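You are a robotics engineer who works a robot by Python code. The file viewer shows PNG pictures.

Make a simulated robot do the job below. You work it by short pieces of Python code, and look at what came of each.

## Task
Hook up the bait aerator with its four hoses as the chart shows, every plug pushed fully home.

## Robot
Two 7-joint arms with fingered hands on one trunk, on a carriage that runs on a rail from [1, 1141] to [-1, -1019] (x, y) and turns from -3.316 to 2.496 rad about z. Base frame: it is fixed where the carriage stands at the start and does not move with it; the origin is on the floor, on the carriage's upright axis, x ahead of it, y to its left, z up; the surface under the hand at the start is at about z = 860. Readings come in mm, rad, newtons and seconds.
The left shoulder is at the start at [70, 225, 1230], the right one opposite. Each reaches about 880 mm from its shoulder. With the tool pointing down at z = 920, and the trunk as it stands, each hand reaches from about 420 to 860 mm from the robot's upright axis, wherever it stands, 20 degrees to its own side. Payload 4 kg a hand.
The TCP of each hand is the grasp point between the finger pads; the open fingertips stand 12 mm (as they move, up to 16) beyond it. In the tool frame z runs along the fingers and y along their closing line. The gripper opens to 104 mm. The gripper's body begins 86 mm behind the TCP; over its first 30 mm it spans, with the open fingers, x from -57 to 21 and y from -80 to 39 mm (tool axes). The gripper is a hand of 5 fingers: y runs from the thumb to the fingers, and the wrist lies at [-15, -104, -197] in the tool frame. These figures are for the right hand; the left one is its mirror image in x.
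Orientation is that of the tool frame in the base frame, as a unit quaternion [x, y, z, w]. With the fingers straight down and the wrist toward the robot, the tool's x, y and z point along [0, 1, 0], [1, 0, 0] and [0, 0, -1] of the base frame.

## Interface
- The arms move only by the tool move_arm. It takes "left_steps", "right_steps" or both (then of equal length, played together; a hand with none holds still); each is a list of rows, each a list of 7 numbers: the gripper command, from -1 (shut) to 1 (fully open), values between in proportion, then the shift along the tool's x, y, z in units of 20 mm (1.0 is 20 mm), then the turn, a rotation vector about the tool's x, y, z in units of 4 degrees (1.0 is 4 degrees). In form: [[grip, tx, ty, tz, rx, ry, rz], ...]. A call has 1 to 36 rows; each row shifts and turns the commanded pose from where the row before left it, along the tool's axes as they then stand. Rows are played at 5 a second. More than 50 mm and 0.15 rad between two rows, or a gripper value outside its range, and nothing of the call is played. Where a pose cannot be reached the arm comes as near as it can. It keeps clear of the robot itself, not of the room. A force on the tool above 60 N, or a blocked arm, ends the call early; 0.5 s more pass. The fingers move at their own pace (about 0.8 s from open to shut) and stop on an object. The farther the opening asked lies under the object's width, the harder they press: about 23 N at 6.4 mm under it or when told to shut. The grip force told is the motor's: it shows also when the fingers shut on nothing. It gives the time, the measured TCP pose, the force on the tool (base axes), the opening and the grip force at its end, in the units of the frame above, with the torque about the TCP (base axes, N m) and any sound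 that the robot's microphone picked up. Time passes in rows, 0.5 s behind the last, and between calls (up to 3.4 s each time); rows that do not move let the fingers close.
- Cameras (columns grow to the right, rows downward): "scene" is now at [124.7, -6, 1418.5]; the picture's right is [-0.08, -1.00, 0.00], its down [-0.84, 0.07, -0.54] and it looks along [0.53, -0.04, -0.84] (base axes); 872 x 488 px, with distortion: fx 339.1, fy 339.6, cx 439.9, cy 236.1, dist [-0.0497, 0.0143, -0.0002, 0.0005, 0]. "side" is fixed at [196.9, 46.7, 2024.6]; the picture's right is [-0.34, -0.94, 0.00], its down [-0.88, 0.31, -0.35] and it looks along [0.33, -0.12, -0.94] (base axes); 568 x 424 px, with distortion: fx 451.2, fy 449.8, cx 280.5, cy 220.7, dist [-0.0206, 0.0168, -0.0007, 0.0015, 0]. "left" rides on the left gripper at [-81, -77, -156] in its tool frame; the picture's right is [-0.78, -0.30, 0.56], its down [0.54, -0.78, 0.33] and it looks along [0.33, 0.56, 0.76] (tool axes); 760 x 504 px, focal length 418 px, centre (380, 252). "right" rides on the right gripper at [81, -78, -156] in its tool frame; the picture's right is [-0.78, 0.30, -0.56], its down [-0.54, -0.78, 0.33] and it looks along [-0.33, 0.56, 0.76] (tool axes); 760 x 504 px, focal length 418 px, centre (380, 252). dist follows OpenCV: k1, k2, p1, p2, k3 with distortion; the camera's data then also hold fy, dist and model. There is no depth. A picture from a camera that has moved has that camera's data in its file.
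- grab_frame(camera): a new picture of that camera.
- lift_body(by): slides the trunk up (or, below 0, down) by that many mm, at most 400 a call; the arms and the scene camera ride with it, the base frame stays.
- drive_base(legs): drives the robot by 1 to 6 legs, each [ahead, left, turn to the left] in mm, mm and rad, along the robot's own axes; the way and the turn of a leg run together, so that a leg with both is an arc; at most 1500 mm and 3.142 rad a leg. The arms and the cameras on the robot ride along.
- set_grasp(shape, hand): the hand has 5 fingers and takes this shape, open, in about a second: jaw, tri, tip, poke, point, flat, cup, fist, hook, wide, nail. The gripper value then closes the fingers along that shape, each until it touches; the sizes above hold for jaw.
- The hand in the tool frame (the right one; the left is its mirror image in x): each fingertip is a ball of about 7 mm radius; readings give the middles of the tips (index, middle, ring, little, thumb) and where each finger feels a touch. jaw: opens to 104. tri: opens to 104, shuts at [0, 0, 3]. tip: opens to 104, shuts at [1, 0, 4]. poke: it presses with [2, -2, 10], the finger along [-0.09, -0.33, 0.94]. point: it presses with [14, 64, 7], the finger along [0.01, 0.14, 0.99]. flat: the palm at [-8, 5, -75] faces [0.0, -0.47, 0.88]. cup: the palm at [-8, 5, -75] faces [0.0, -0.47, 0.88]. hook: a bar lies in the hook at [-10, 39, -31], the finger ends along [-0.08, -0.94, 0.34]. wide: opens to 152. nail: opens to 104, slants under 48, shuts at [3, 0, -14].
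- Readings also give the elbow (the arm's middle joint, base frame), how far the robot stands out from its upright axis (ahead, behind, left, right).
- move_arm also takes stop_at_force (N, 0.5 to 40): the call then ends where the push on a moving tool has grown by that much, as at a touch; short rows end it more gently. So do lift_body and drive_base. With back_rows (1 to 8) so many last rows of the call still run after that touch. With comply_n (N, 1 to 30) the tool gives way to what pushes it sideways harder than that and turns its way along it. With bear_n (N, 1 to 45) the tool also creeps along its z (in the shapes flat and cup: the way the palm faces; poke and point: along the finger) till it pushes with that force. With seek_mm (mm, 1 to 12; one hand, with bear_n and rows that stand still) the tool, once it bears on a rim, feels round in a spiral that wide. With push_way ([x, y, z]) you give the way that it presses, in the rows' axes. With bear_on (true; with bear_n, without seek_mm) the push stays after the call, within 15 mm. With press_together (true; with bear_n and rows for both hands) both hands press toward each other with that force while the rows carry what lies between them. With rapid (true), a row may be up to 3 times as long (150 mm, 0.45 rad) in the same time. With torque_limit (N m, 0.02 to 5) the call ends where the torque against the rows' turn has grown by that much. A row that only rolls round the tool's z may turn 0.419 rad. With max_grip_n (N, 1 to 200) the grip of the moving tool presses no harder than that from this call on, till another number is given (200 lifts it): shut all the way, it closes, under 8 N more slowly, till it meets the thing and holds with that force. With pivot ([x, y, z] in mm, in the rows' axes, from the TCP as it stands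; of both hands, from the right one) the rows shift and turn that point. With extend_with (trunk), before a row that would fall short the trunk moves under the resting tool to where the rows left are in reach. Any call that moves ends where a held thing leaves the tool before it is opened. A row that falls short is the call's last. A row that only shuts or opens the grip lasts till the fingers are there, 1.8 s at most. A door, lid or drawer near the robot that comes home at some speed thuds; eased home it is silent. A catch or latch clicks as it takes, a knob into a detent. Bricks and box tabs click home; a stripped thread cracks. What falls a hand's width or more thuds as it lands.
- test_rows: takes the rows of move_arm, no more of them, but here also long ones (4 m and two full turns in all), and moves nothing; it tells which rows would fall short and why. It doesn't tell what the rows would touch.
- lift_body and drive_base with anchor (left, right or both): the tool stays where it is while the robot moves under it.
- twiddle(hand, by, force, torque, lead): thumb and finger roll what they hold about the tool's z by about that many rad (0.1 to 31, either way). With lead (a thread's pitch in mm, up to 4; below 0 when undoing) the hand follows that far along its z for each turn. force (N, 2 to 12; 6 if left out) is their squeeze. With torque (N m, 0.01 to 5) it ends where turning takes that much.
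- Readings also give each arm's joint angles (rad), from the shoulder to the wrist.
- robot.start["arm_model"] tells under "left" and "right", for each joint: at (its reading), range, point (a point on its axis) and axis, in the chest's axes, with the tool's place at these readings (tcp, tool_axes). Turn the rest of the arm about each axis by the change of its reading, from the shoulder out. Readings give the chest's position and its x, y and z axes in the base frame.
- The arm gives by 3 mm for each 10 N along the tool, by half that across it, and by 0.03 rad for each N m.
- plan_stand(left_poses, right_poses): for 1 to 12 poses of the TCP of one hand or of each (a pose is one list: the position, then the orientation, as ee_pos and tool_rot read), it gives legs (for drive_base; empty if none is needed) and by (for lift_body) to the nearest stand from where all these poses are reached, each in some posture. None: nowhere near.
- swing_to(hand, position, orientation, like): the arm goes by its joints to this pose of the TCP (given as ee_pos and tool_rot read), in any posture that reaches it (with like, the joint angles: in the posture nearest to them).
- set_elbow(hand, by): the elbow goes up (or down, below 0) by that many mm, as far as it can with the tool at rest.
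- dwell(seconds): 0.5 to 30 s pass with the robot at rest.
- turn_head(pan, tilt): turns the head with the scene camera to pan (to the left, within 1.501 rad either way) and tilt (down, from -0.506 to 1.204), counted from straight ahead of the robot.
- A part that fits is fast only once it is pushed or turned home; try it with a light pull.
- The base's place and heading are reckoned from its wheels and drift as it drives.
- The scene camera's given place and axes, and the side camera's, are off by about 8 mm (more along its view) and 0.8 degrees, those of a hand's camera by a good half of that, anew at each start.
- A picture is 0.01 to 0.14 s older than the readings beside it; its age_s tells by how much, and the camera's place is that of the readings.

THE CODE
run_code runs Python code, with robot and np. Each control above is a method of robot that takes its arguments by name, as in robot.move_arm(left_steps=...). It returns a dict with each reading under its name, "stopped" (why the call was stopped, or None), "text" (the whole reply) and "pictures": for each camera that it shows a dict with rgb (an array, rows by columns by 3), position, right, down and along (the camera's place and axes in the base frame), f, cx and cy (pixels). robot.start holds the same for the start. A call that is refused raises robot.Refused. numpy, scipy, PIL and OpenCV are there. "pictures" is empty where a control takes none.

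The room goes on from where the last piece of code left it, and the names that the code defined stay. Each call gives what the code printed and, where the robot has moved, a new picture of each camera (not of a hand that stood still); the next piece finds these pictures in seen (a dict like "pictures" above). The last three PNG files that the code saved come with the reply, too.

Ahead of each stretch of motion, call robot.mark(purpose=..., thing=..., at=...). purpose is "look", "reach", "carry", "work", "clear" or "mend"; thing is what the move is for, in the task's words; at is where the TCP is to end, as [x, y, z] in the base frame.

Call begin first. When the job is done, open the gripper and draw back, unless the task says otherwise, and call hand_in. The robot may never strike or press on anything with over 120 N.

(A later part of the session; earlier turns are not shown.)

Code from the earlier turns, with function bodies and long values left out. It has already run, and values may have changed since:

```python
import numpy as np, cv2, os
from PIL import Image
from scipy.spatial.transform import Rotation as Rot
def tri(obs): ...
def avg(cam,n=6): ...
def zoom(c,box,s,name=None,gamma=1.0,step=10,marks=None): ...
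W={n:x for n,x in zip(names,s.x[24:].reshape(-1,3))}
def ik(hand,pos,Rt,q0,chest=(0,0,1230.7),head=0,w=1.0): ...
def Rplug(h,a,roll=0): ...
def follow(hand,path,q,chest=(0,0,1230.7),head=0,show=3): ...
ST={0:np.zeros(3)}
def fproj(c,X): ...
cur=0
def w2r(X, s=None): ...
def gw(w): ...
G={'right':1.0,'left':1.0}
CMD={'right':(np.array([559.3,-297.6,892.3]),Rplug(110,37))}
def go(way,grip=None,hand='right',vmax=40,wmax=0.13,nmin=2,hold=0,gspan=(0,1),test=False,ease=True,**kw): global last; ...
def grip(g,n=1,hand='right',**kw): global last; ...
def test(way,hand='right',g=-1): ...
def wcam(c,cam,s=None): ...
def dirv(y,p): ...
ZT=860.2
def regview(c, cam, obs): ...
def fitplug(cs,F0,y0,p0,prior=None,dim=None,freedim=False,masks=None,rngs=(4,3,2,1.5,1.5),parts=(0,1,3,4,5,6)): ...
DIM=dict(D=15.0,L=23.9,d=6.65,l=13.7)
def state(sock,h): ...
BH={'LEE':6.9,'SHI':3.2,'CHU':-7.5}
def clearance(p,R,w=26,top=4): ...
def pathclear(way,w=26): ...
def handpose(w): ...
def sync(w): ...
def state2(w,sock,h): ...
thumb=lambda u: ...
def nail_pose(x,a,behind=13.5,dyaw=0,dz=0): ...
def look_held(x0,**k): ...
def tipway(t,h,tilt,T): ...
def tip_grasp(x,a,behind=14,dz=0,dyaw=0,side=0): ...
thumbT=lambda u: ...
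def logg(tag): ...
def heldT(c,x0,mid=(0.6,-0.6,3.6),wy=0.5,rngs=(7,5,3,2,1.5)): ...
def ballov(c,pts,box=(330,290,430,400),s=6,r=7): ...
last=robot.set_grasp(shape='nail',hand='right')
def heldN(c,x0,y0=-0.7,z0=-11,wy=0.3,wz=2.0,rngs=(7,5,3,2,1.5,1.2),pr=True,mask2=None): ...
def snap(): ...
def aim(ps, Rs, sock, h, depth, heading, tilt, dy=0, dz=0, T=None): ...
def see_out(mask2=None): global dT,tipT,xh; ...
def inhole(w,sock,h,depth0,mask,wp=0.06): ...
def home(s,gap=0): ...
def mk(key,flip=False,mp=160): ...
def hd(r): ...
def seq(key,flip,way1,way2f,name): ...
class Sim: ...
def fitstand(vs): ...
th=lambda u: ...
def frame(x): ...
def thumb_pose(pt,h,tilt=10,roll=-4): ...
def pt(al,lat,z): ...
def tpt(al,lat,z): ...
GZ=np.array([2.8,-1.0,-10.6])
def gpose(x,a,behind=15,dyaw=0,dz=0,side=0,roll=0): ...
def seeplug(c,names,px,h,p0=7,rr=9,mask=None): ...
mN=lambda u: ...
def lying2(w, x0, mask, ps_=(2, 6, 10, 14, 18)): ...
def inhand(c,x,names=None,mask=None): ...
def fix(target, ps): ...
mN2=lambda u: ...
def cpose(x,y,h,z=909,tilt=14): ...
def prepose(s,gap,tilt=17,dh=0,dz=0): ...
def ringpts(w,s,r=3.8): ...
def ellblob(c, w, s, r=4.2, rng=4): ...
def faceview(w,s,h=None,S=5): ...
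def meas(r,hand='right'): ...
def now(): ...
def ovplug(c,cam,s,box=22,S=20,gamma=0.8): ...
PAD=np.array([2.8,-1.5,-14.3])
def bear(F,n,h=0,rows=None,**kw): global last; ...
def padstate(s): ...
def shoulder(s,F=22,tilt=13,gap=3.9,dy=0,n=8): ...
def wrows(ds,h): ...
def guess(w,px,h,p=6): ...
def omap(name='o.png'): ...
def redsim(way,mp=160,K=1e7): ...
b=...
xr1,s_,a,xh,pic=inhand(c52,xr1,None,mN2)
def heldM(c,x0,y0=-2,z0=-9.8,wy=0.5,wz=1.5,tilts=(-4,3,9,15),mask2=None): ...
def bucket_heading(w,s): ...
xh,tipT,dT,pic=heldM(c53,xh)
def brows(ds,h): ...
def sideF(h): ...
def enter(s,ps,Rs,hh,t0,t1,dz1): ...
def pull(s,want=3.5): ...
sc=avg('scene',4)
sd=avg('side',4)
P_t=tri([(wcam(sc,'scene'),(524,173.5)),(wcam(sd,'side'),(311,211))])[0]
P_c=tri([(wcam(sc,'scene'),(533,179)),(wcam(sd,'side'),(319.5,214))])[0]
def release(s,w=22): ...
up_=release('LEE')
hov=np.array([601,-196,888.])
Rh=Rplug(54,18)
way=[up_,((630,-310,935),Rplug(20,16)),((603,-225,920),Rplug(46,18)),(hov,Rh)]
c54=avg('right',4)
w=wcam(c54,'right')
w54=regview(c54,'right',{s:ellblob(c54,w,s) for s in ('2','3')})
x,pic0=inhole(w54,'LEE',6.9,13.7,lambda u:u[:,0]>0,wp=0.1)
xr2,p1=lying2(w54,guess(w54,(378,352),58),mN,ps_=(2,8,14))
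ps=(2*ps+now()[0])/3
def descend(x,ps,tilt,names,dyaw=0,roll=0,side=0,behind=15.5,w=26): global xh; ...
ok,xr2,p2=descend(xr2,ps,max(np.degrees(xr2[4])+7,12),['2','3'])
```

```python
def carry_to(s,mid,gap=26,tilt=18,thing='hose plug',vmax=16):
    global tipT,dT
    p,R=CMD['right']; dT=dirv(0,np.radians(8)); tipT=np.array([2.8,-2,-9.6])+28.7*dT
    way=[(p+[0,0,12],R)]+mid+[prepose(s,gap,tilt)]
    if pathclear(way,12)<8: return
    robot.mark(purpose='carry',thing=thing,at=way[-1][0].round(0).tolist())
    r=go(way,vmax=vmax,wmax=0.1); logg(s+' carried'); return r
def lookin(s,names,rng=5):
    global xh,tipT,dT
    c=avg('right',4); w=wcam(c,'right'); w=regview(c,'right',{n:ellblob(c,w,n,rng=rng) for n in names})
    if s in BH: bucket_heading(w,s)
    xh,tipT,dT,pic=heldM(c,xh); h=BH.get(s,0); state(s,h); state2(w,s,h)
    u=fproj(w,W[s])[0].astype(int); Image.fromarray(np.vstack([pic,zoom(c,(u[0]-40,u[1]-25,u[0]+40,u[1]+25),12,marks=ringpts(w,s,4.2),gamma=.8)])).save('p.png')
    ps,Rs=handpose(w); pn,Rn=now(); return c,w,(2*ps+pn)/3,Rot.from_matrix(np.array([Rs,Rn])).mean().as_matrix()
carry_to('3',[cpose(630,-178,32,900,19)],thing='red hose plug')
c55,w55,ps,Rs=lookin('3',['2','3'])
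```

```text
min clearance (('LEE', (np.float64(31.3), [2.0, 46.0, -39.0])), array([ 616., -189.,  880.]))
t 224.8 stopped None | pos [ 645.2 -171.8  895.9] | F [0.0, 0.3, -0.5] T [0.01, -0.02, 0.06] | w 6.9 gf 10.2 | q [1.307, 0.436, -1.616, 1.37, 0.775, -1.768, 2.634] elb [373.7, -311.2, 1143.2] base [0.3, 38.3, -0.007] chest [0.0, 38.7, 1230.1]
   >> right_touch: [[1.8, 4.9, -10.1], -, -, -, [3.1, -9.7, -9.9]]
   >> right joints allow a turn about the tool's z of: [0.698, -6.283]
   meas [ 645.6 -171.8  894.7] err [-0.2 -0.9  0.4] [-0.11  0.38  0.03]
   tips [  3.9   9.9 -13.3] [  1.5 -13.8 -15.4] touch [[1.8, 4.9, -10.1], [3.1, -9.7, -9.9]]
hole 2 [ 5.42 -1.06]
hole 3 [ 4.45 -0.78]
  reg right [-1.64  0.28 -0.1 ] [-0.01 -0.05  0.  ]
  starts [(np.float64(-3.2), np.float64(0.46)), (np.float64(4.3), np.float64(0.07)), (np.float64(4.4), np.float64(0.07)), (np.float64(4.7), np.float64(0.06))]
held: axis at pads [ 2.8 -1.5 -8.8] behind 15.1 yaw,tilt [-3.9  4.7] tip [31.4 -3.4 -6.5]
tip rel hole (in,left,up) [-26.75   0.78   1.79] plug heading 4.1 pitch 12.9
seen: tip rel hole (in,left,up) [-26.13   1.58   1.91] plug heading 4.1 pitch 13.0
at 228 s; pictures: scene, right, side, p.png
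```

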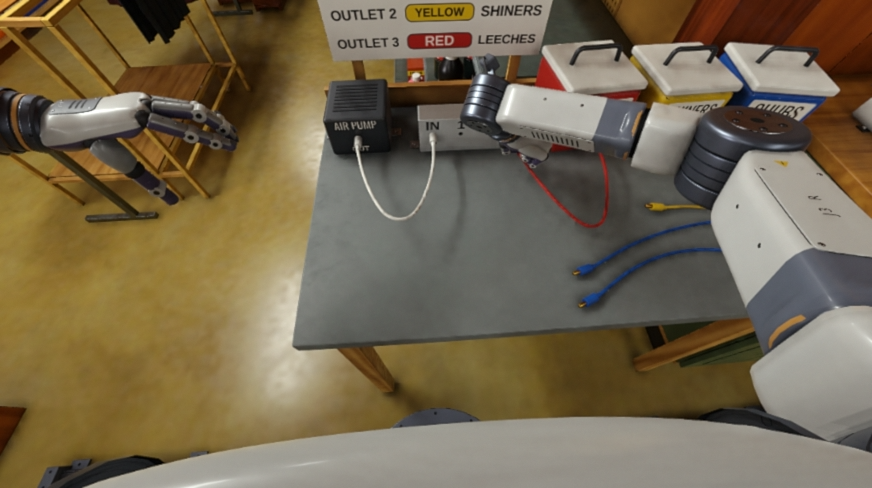

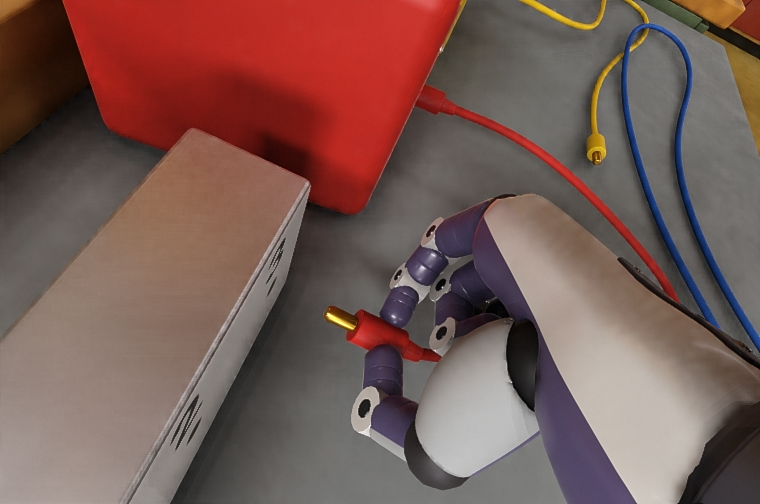

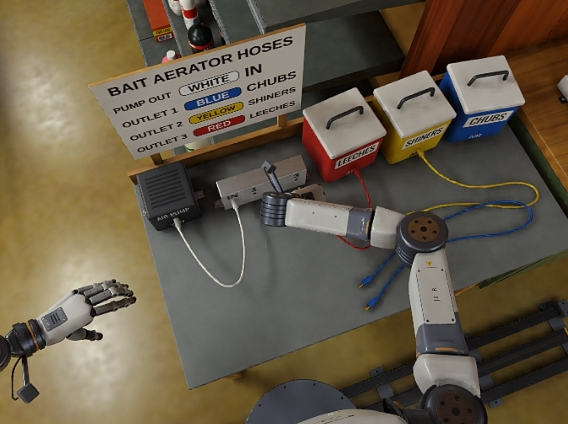

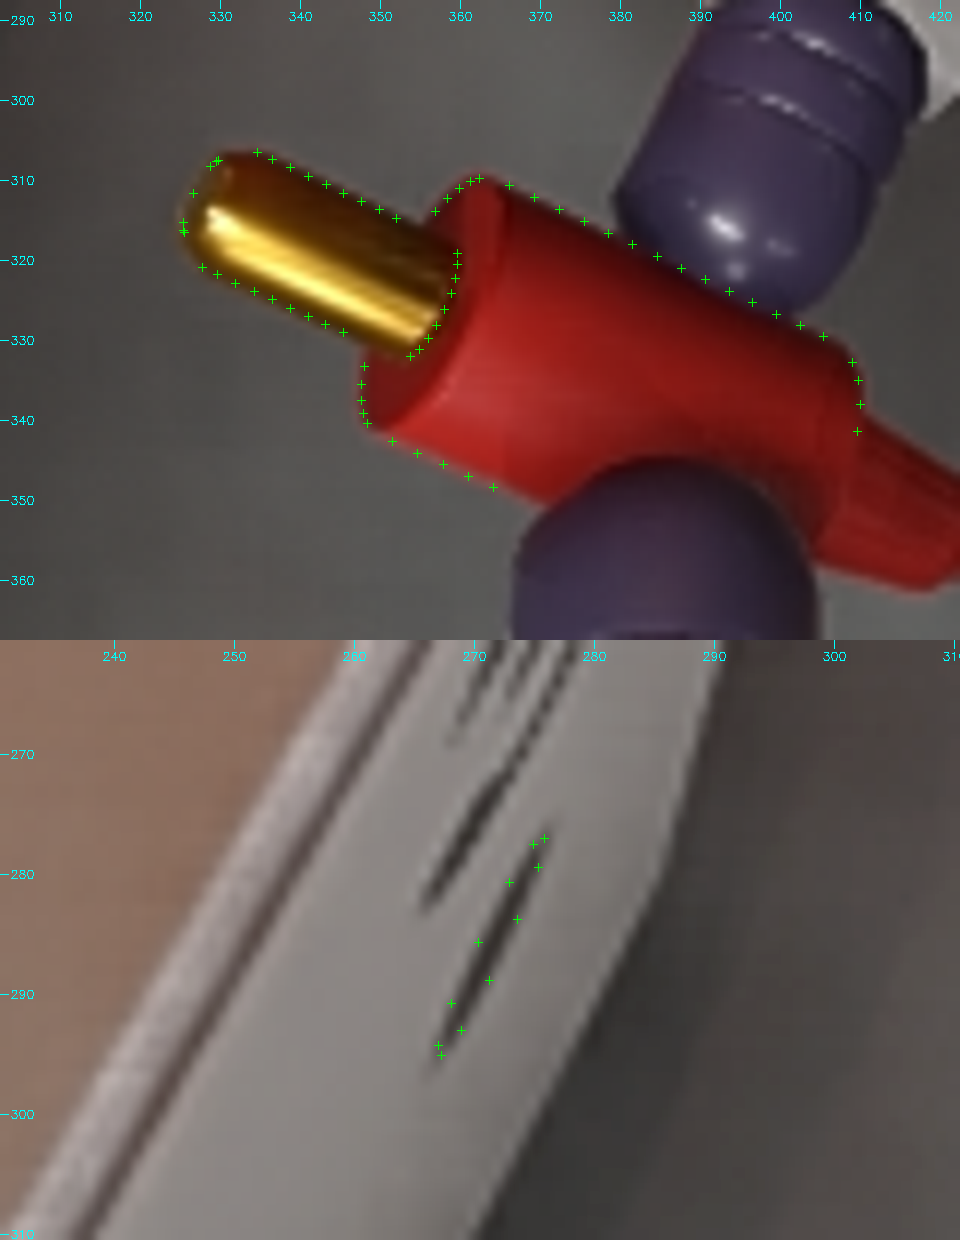

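```python
ws=wcam(seen['scene'],'scene'); wd=wcam(seen['side'],'side')
print(tri([(ws,(333,61)),(wd,(134.5,159))]),tri([(ws,(533,56.5)),(wd,(301,109))]))
for tl in (6,8,10):
    pp=aim(ps,Rs,'3',0,16.5,-5,tl); print(tl,clearance(*pp,12,3),'camera',pp[0]+pp[1]@[87,-75,-161])
```

```text
(array([860.87, 219.68, 990.16]), [0.7, 0.7]) (array([ 862.91, -236.16,  982.19]), [6.9, 6.9])
6 [('manifold', (np.float64(2.1), [3.0, -45.0, -62.0])), ('LEE', (np.float64(26.4), [2.0, 46.0, -39.0])), ('LEElid', (np.float64(40.5), [12.0, 28.0, -92.0]))] camera [ 761.8  -100.89 1067.76]
8 [('manifold', (np.float64(2.9), [3.0, -45.0, -62.0])), ('LEE', (np.float64(26.6), [2.0, 46.0, -39.0])), ('LEElid', (np.float64(41.4), [12.0, 28.0, -92.0]))] camera [ 756.23 -100.4  1069.02]
10 [('manifold', (np.float64(3.7), [3.0, -45.0, -62.0])), ('LEE', (np.float64(26.8), [2.0, 46.0, -39.0])), ('LEElid', (np.float64(42.4), [12.0, 28.0, -92.0]))] camera [ 750.61  -99.91 1070.09]
at 228 s; pictures: none, as the robot has not moved
```

```python
def press(s,off,F=16,thing='hose plug',lean=0.7):
    h=BH.get(s,0); robot.mark(purpose='work',thing=thing,at=(CMD['right'][0]+(13.7-off[0])*dirv(np.radians(h),0)).round(0).tolist())
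    f=(11.5-off[0])/4
    bear(F,0,h,rows=brows([(f,0.3-off[1]/4,(1.3-off[2])/4)]*4+[(0,lean,0)]*4,h),max_grip_n=14); logg(s+' bear'); sideF(h); state(s,h)
    return 'snap' in last['text']
h=0
robot.mark(purpose='carry',thing='red hose plug',at=[678,-170,899])
off=enter('3',ps,Rs,-5.5,11,9,1.0)
if off[0]>3 and abs(last['right_ft_force'][0])<2.5: print(press('3',off,thing='red hose plug'))
zoom(snap(),(280,270,460,400),7,'r.png',step=20,gamma=0.8)
```

```text
t 230.0 stopped None | pos [ 666.7 -169.6  897.9] | F [-0.2, -0.3, -1.0] T [0.01, 0.0, 0.01] | w 6.8 gf 10.1 | q [1.332, 0.307, -1.599, 1.084, 0.878, -1.789, 2.519] elb [391.8, -271.0, 1150.6] base [0.3, 38.3, -0.007] chest [-0.7, 38.2, 1232.1]
   >> right_touch: [[0.9, 5.4, -8.6], -, -, -, [3.2, -9.6, -9.5]]
   >> right joints allow a turn about the tool's z of: [0.873, -2.269]
   meas [ 667.4 -169.9  896.6] err [ 1.1 -0.5  0.5] [-0.18  0.04  0.03]
tip rel hole (in,left,up) [-2.73 -0.19 -0.26] plug heading -1.5 pitch 6.3
t 232.1 stopped None | pos [ 672.7 -169.5  899.9] | F [-3.2, -1.2, -0.4] T [0.01, -0.02, -0.02] | w 6.8 gf 10.6 | q [1.339, 0.272, -1.592, 1.0, 0.892, -1.782, 2.454] elb [390.5, -255.7, 1158.0] base [0.3, 38.2, -0.007] chest [-1.2, 38.0, 1232.1]
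   >> right_touch: [[0.5, 5.0, -8.9], -, -, -, [2.2, -8.8, -10.9]]
   >> right joints allow a turn about the tool's z of: [0.698, -2.269]
   meas [ 673.5 -169.6  899.5] err [-2.6 -0.4  1.1] [-0.23  0.08  0.1 ]
   tips [  3.5  10.3 -12.1] [  1.8 -14.  -15.4] touch [[0.5, 5.0, -8.9], [2.2, -8.8, -10.9]]
   force (in,left,up) [-3.2 -1.2 -0.4] torque [ 0.01 -0.02 -0.02]
tip rel hole (in,left,up) [ 3.95 -0.01  1.45] plug heading -1.4 pitch 4.3
at 232 s; pictures: scene, right, side, r.png
```

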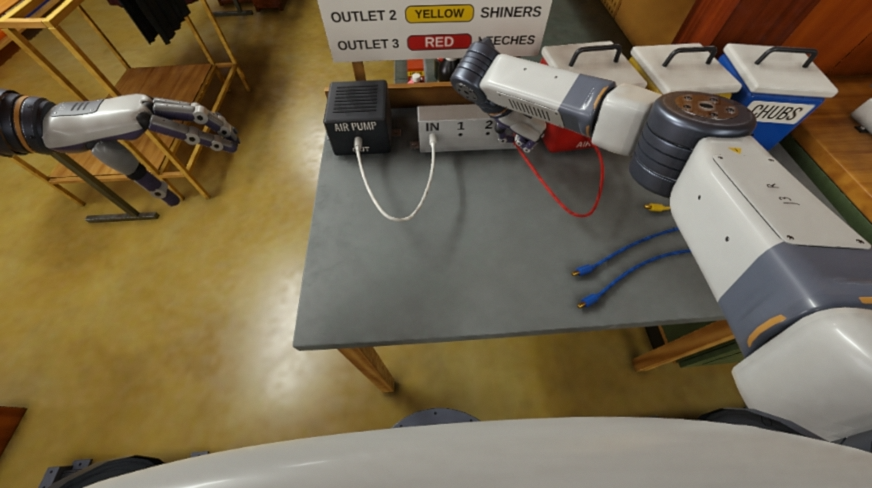

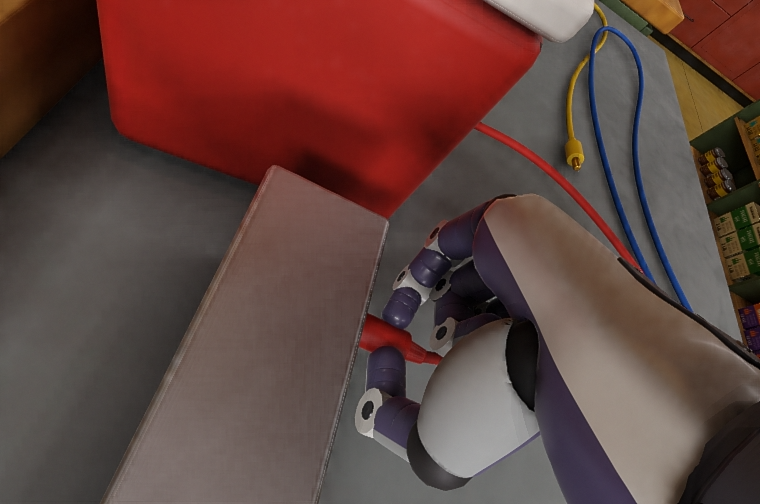

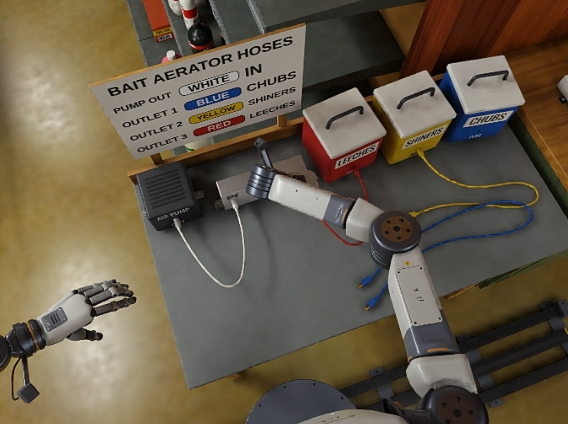

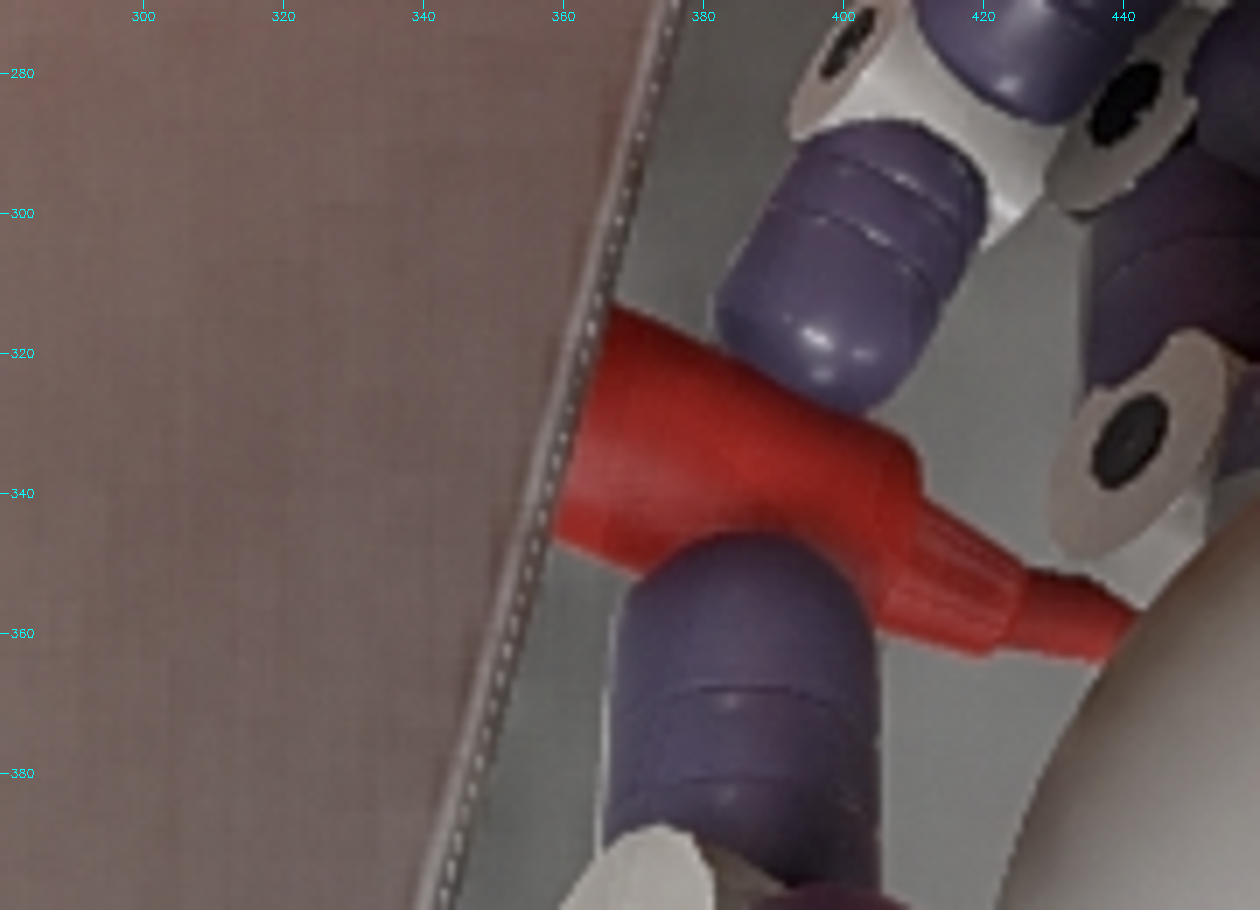

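```python
off[0]+=2.0
print(press('3',off,thing='red hose plug'))
zoom(snap(),(280,270,460,400),7,'r.png',step=20,gamma=0.8)
```

```text
t 233.8 stopped None | pos [ 682.4 -169.8  900.9] | F [-12.1, -4.6, -0.9] T [0.07, -0.16, -0.01] | w 6.8 gf 14.0 | q [1.34, 0.234, -1.59, 0.92, 0.885, -1.763, 2.421] elb [396.8, -245.0, 1155.8] base [0.3, 38.2, -0.007] chest [-3.2, 38.4, 1231.8]
   >> right_touch: [[1.6, 5.4, -10.5], -, -, -, [0.0, -8.3, -11.2]]
   >> right joints allow a turn about the tool's z of: [0.524, -2.094]
   meas [ 682.69 -169.92  898.57]
   tips [  3.5  10.3 -12.1] [ -0.2 -12.9 -14.6] touch [[1.6, 5.4, -10.5], [0.0, -8.3, -11.2]]
   force (in,left,up) [-12.1  -4.6  -0.9] torque [ 0.07 -0.16 -0.01]
tip rel hole (in,left,up) [13.09 -0.43  0.59] plug heading -1.6 pitch 4.3
False
at 234 s; pictures: scene, right, side, r.png
```

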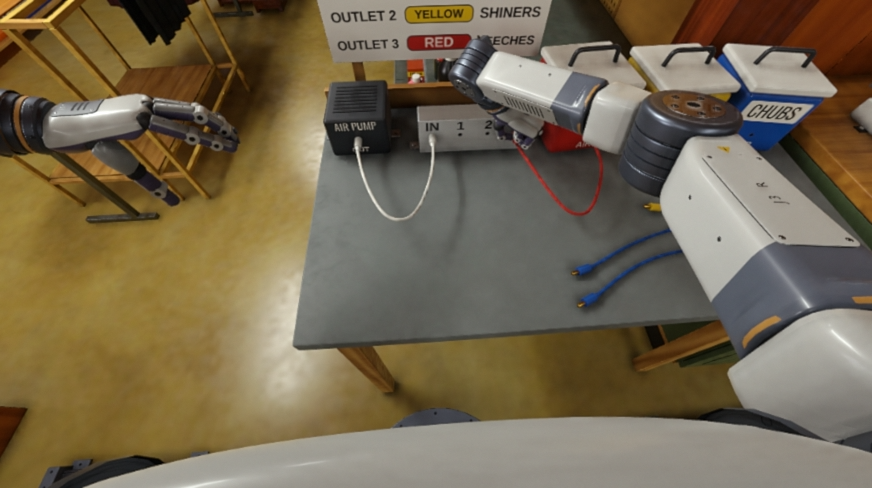

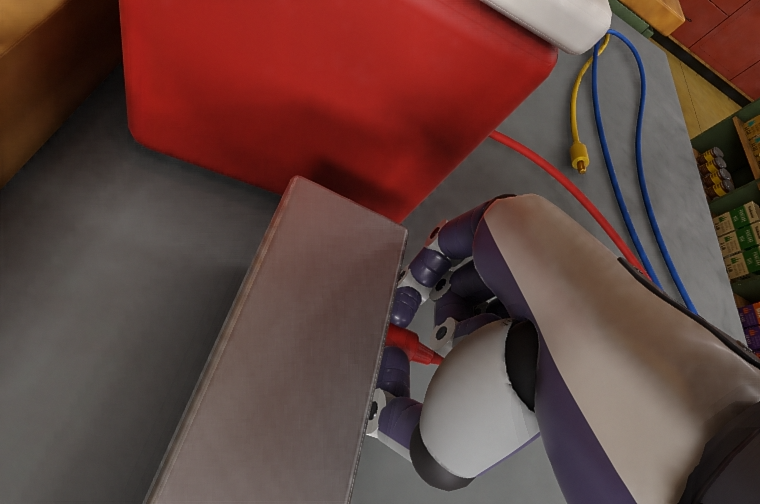

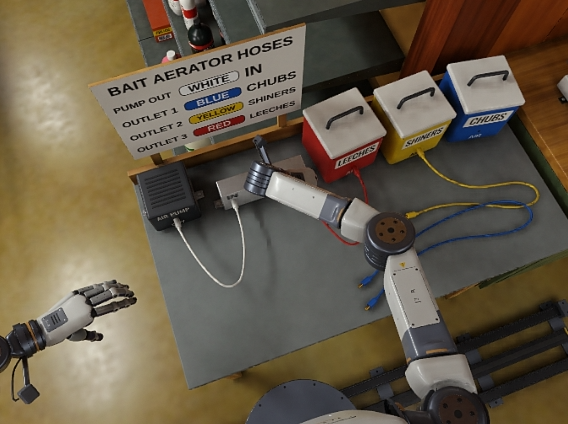

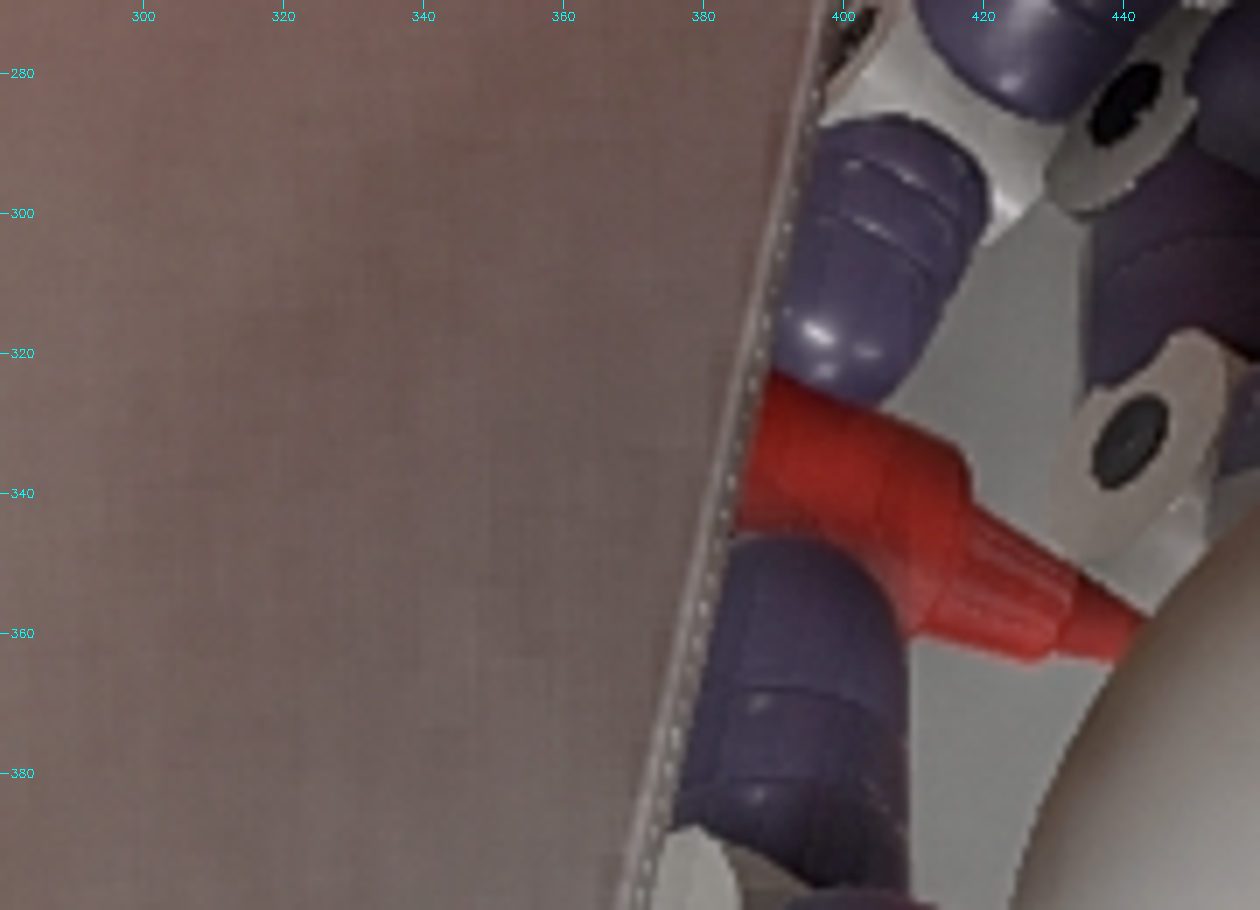

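```python
def moment(s):
    h=BH.get(s,0); nn=dirv(np.radians(h)-ST[cur][2],0); B=np.c_[nn,np.cross([0,0,1],nn),[0,0,1]]; r=w2r(W[s])+5*nn-meas(last)[0]
    M=(np.array(last['right_torque'])*1000-np.cross(r,last['right_ft_force']))@B; print('   moment about the hole',M.round(0)); return M
def bearturn(F,h,ds,turn,**kw):
    R=CMD['right'][1]; rows=brows(ds,h); rv=R.T@[0,0,turn/len(ds)/4]
    for r_ in rows: r_[4:]=list(rv)
    bear(F,0,h,rows=rows+[[G['right'],0,0,0,0,0,0]],**kw); CMD['right']=(CMD['right'][0],Rot.from_euler('z',turn,degrees=True).as_matrix()@R)
bearturn(19,0,[(1.2,-0.1,-0.25)]*3,2.4,max_grip_n=17); logg('3 bear2'); sideF(0); moment('3'); state('3',0)
zoom(snap(),(280,270,460,400),7,'r.png',step=20,gamma=0.8)
```

```text
t 235.0 stopped None | pos [ 688.1 -168.7  898.7] | F [-12.1, -5.8, -0.6] T [0.1, -0.14, -0.03] | w 6.8 gf 16.9 | q [1.342, 0.232, -1.593, 0.908, 0.876, -1.733, 2.379] elb [396.8, -246.5, 1155.9] base [0.3, 38.3, -0.007] chest [-3.0, 38.4, 1231.9]
   >> right_touch: [[0.9, 5.5, -10.2], -, -, -, [-0.2, -8.0, -11.3]]
   >> right joints allow a turn about the tool's z of: [0.524, -2.094]
   >> heard: snap
   meas [ 689.23 -168.61  897.97]
   tips [  2.7  10.6 -12.1] [  1.6 -12.9 -14.1] touch [[0.9, 5.5, -10.2], [-0.2, -8.0, -11.3]]
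   force (in,left,up) [-12.1  -5.8  -0.6] torque [ 0.1  -0.14 -0.03]
   moment about the hole [ 34. -12.  64.]
tip rel hole (in,left,up) [19.61  2.07 -0.08] plug heading 0.6 pitch 4.2
at 235 s; pictures: scene, right, side, r.png
```

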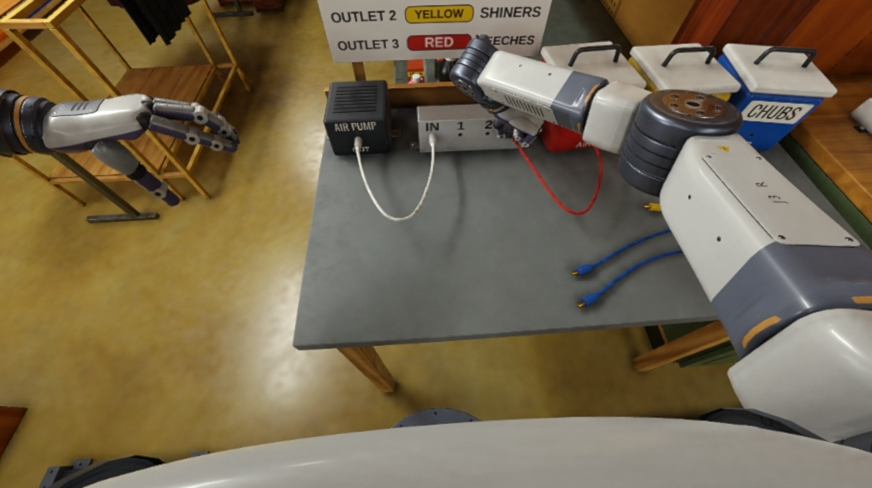

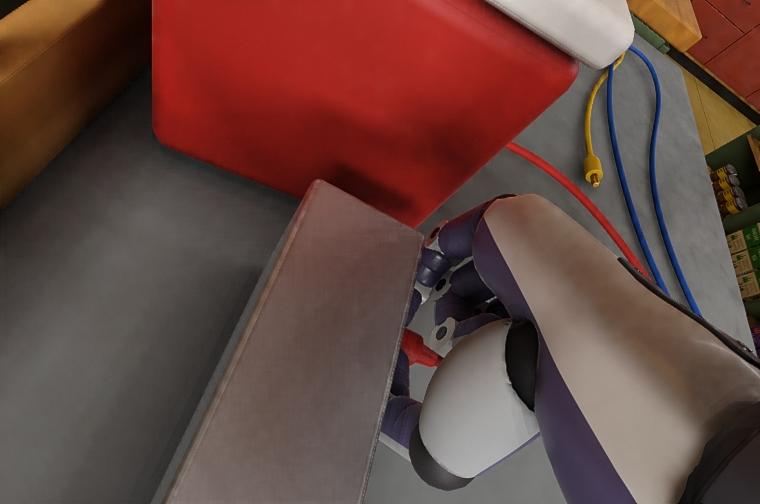

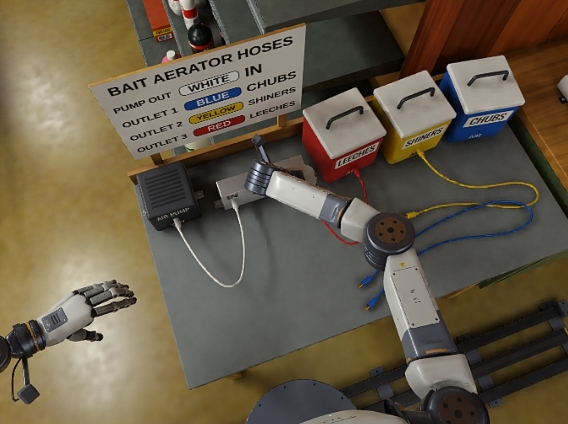

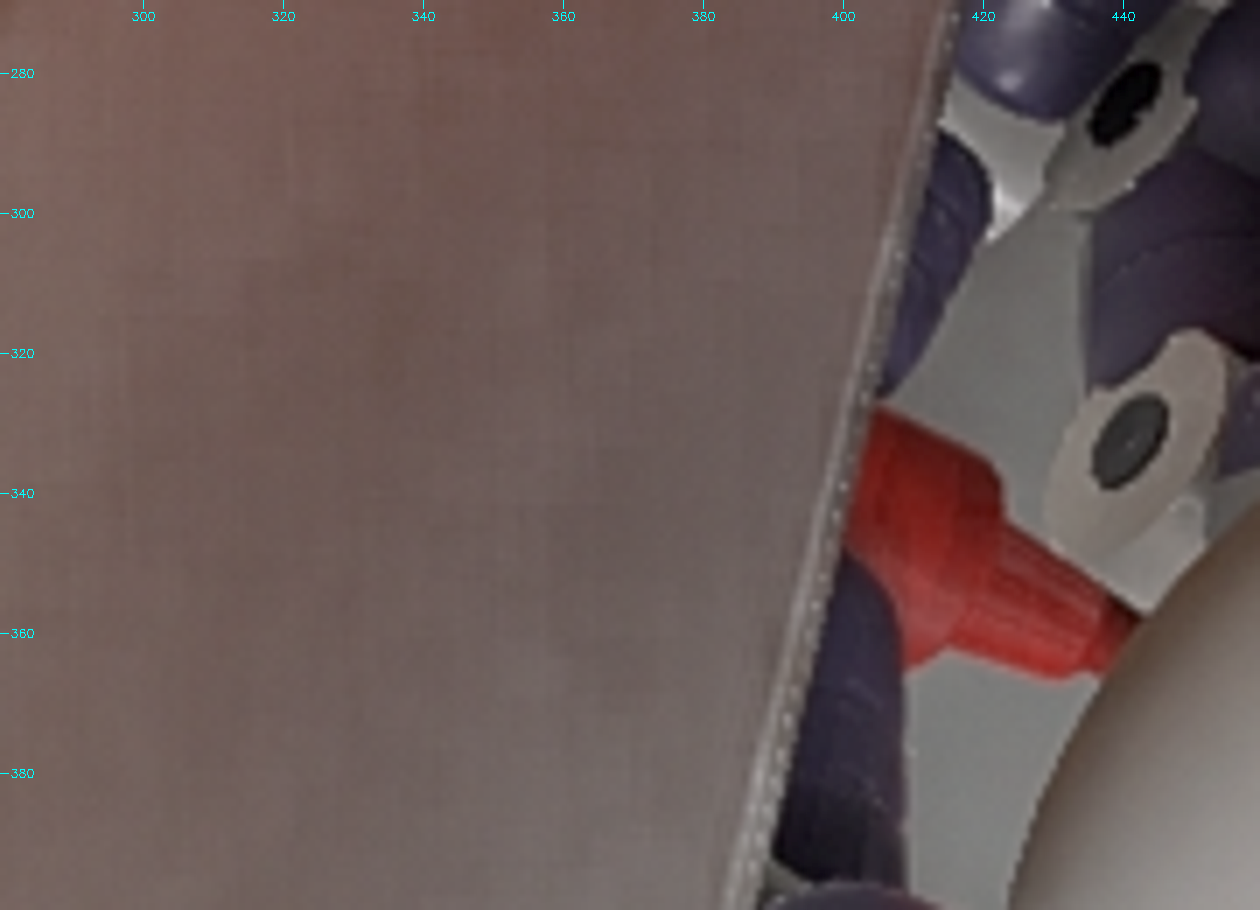

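```python
import inspect
robot.mark(purpose='work',thing='red hose plug in outlet 3',at=[687,-169,898])
Fp=pull('3')
logg('3 pull')
```

```text
t 236.5 stopped None | pos [ 687.  -169.1  900.1] | F [5.0, -1.0, -0.1] T [0.03, 0.06, 0.08] | w 6.7 gf 17.0 | q [1.34, 0.257, -1.587, 0.953, 0.871, -1.745, 2.395] elb [393.6, -255.5, 1156.1] base [0.3, 38.3, -0.007] chest [1.9, 39.9, 1231.4]
   >> left_mean force: [0.01, 0.13, 0.44]
   >> right_mean force: [5.0, -1.17, -0.02]
   >> right_touch: [[0.5, 5.5, -9.2], -, -, -, [2.7, -9.3, -9.9]]
   >> right joints allow a turn about the tool's z of: [0.524, -2.094]
   meas [ 687.1 -169.9  899. ] err [3.4 3.2 1. ] [-0.2   0.05 -0.03]
   pull 5.0 N, hand moved -2.1
   force (in,left,up) [ 5.  -1.  -0.1] torque [0.03 0.06 0.08]
   tips [  2.7  10.4 -13.2] [  3.5 -14.  -14.8] touch [[0.5, 5.5, -9.2], [2.7, -9.3, -9.9]]
at 237 s; pictures: scene, side
```

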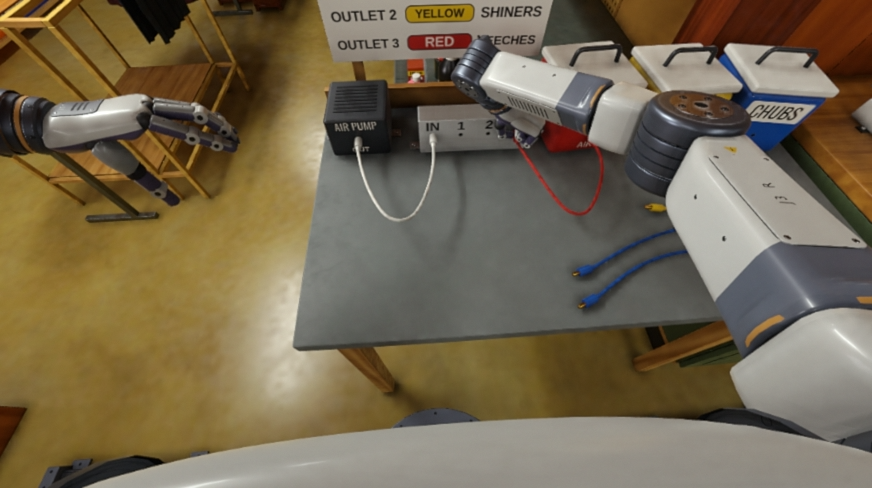

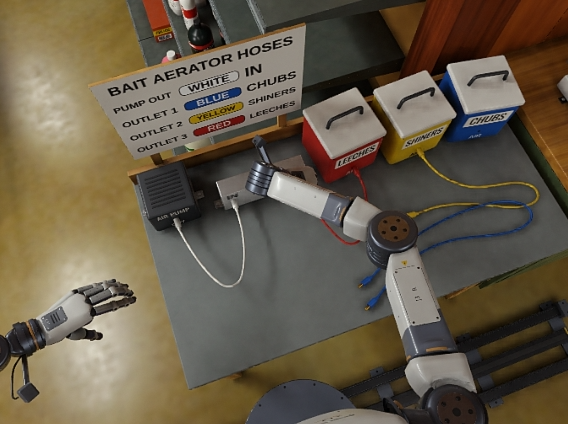

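```python
sd=avg('side',6); sc=avg('scene',6)
wsd=wcam(sd,'side'); wsc=wcam(sc,'scene')
a=zoom(sc,(560,250,630,320),10); b=zoom(sd,(345,260,405,320),11.67)
print(a.shape,b.shape)
Image.fromarray(np.hstack([a[:700],b[:700]])).save('p.png')
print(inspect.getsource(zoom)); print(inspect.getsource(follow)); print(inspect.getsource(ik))
```

```text
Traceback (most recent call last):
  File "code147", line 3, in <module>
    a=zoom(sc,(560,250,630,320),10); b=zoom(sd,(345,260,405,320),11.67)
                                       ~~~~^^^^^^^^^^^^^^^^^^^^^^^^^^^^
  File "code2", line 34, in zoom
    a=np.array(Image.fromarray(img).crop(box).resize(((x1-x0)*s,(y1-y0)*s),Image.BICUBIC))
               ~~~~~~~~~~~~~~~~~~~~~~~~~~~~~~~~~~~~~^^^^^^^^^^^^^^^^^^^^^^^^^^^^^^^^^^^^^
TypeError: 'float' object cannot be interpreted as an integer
at 237 s; pictures: none, as the robot has not moved
```

```python
a=zoom(sc,(560,250,630,320),10); b=zoom(sd,(345,260,403,318),12)
Image.fromarray(np.hstack([a[:696],b[:696]])).save('p.png')
print(DIM,GZ,PAD)
```

```text
{'D': 15.0, 'L': 23.9, 'd': 6.65, 'l': 13.7} [  2.8  -1.  -10.6] [  2.8  -1.5 -14.3]
at 237 s; pictures: p.png
```

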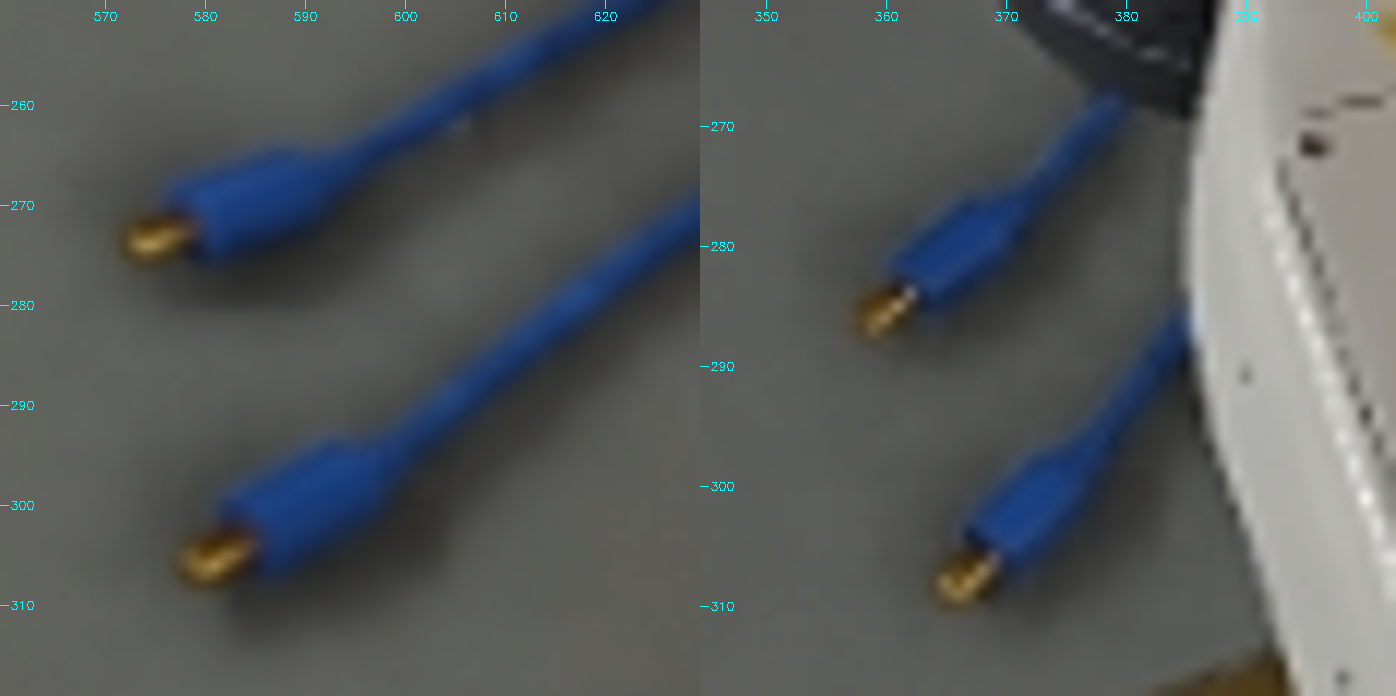

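```python
def prl(x): return np.array([(x[2]-(ZT+7.45*np.cos(x[4])+24*max(np.sin(x[4]),0)))/0.6,(x[4]-np.radians(6))/0.15])
XB={}
for nm,px,h in (('b1',(585.5,270),108),('b2',(590.5,300),116)):
    x0=guess(wsc,px,h)
    x,dat,dm=fitplug([wsc,wsd],x0[:3],x0[3],x0[4],prior=prl)
    XB[nm]=x; print(nm,x[:3].round(1),np.degrees(x[3:5]).round(1))
print('sep',XB['b1'][:3]-XB['b2'][:3], (XB['b1'][:3]-XB['b2'][:3])@np.cross([0,0,1],dirv(XB['b1'][3],0)))
pg,Rg=gpose(XB['b1'],14,15.5); print(pg,Rg)
p,R=CMD['right']
print(test([(p+[-6,0,25],R),(np.array([560,-200,980]),Rplug(40,12)),(pg+[0,0,32],Rg),(pg,Rg)]))
```

```text
b1 [ 378.4 -234.1  867.7] [108.6  -6. ]
b2 [ 319.6 -227.3  867.5] [115.6  -8.9]
sep [58.78 -6.85  0.19] -53.53930544280213
[ 384.13 -248.65  858.37] [[-0.31  0.95 -0.08]
 [ 0.92  0.32  0.23]
 [ 0.24  0.   -0.97]]
every row is in reach
at 237 s; pictures: scene, side
```

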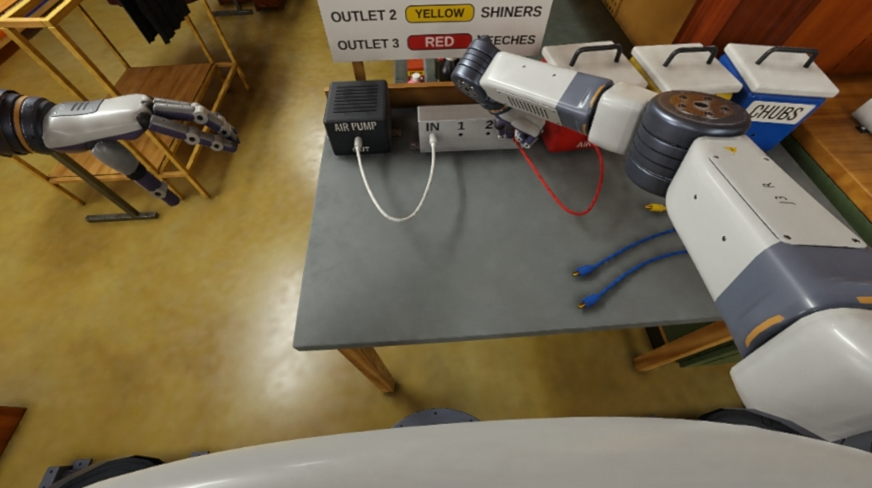

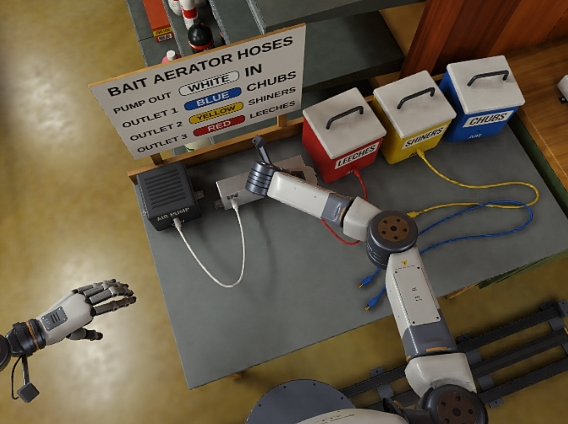

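```python
robot.mark(purpose='clear',thing='red hose plug in outlet 3',at=[681,-169,919])
up_=release('3')
x=XB['b1'].copy(); x[4]=0; x[2]=867.7
pg,Rg=gpose(x,12,15.5,roll=3)
way=[up_,(np.array([640,-175,955.]),Rplug(12,11)),(np.array([520,-210,965.]),Rplug(62,12)),(pg+[15,5,75],Rplug(103,12,2)),(pg+[0,0,32],Rg)]
pathclear(way,22)
robot.mark(purpose='reach',thing='blue hose plug',at=way[-1][0].round(0).tolist())
go(way,grip=gw(30),gspan=(0.3,0.8),vmax=32,wmax=0.12,hold=1)
c=avg('right',4); Image.fromarray(c['rgb']).save('p.png')
```

```text
t 237.4 stopped None | pos [ 686.7 -169.2  900.2] | F [-0.8, -1.0, -0.2] T [-0.01, -0.03, -0.03] | w 24.1 gf 0.0 | q [1.339, 0.255, -1.587, 0.949, 0.871, -1.745, 2.391] elb [393.8, -250.5, 1155.5] base [0.3, 38.3, -0.007] chest [0.2, 39.0, 1231.5]
   >> right joints allow a turn about the tool's z of: [0.524, -2.094]
   meas [ 686.8 -169.9  899. ] err [-0.3  0.   0. ] [-0.13  0.06 -0.08]
min clearance (('manifold', (np.float64(5.7), [2.0, -18.0, -14.0])), array([ 686., -170.,  903.]))
t 242.2 stopped None | pos [ 384.6 -250.5  890.4] | F [-0.3, -1.0, 0.4] T [-0.01, 0.03, 0.0] | w 28.6 gf 0.1 | q [1.265, 1.552, -1.81, 2.258, 1.007, -0.557, 0.67] elb [93.2, -523.7, 1223.0] base [0.3, 38.3, -0.007] chest [0.3, 39.1, 1231.1]
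   >> right joints allow a turn about the tool's z of: [2.269, 0.0]
   meas [ 384.2 -249.6  889.5] err [ 0.4 -0.3  0.8] [-0.05  0.09 -0.06]
at 242 s; pictures: scene, right, side, p.png
```

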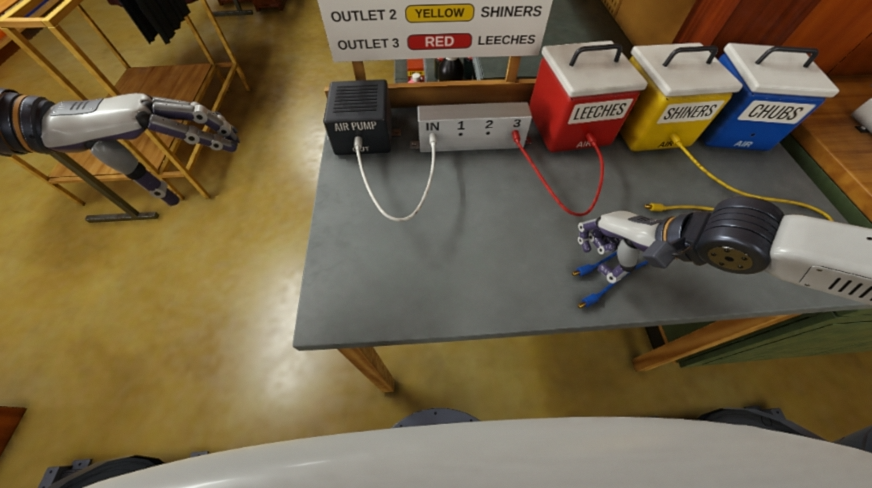

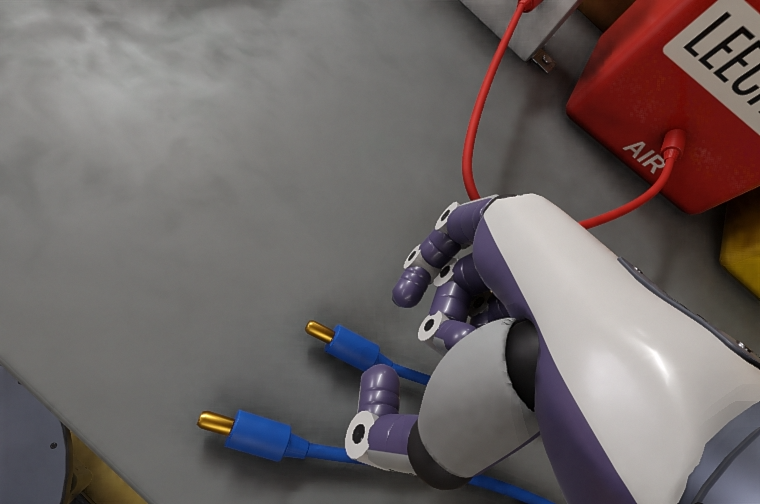

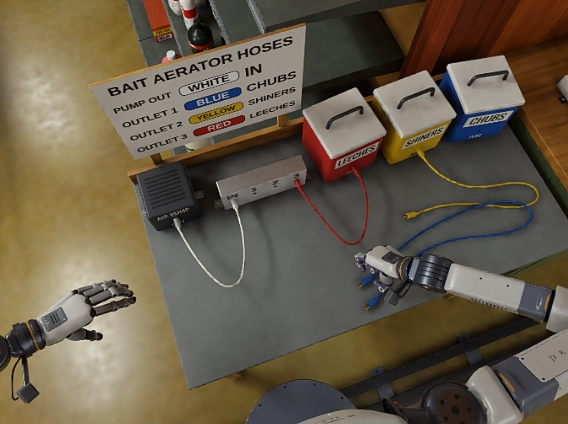

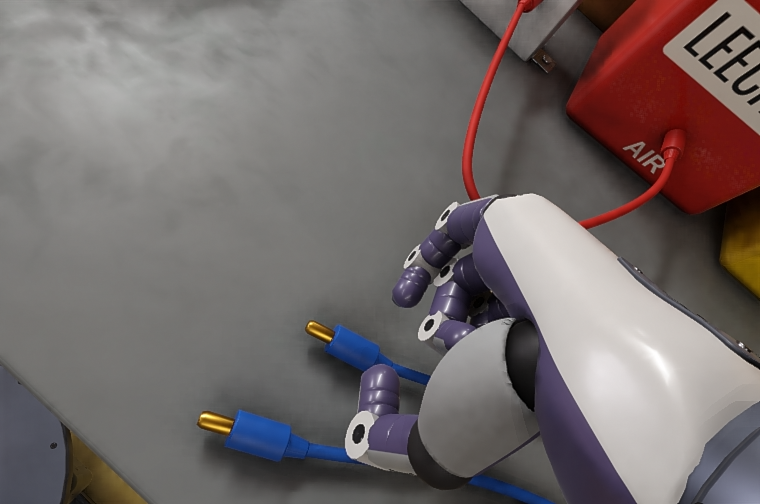

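```python
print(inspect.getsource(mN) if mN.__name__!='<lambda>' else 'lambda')
w=wcam(c,'right')
mm=lambda u:((u[:,0]-380)**2+(u[:,1]-386)**2>24**2)&(u[:,0]<424)
x,pic=lying2(w,guess(w,(353,348),108),mm,ps_=(0,4,8,14))
x2,pic2=lying2(w,guess(w,(258,436),116),lambda u:u[:,0]<340,ps_=(0,4,8,14))
ps,Rs=handpose(w); print(ps,now()[0])
print(pic.shape,pic2.shape)
Image.fromarray(np.vstack([pic[:,:min(pic.shape[1],pic2.shape[1])],pic2[:,:min(pic.shape[1],pic2.shape[1])]])).save('p.png')
```

```text
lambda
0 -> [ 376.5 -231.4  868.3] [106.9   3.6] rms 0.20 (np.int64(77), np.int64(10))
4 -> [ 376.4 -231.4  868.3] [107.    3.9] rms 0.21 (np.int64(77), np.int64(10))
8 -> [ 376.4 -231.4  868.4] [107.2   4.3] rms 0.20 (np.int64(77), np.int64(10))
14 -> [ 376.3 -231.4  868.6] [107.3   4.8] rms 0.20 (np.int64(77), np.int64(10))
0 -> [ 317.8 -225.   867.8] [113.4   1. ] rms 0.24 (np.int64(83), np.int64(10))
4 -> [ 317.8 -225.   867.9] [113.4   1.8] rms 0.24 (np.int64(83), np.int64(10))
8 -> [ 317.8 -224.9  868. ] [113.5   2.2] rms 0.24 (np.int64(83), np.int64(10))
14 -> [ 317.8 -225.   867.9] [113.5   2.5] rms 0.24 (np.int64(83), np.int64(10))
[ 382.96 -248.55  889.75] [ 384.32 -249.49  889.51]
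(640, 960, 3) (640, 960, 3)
at 242 s; pictures: p.png
```

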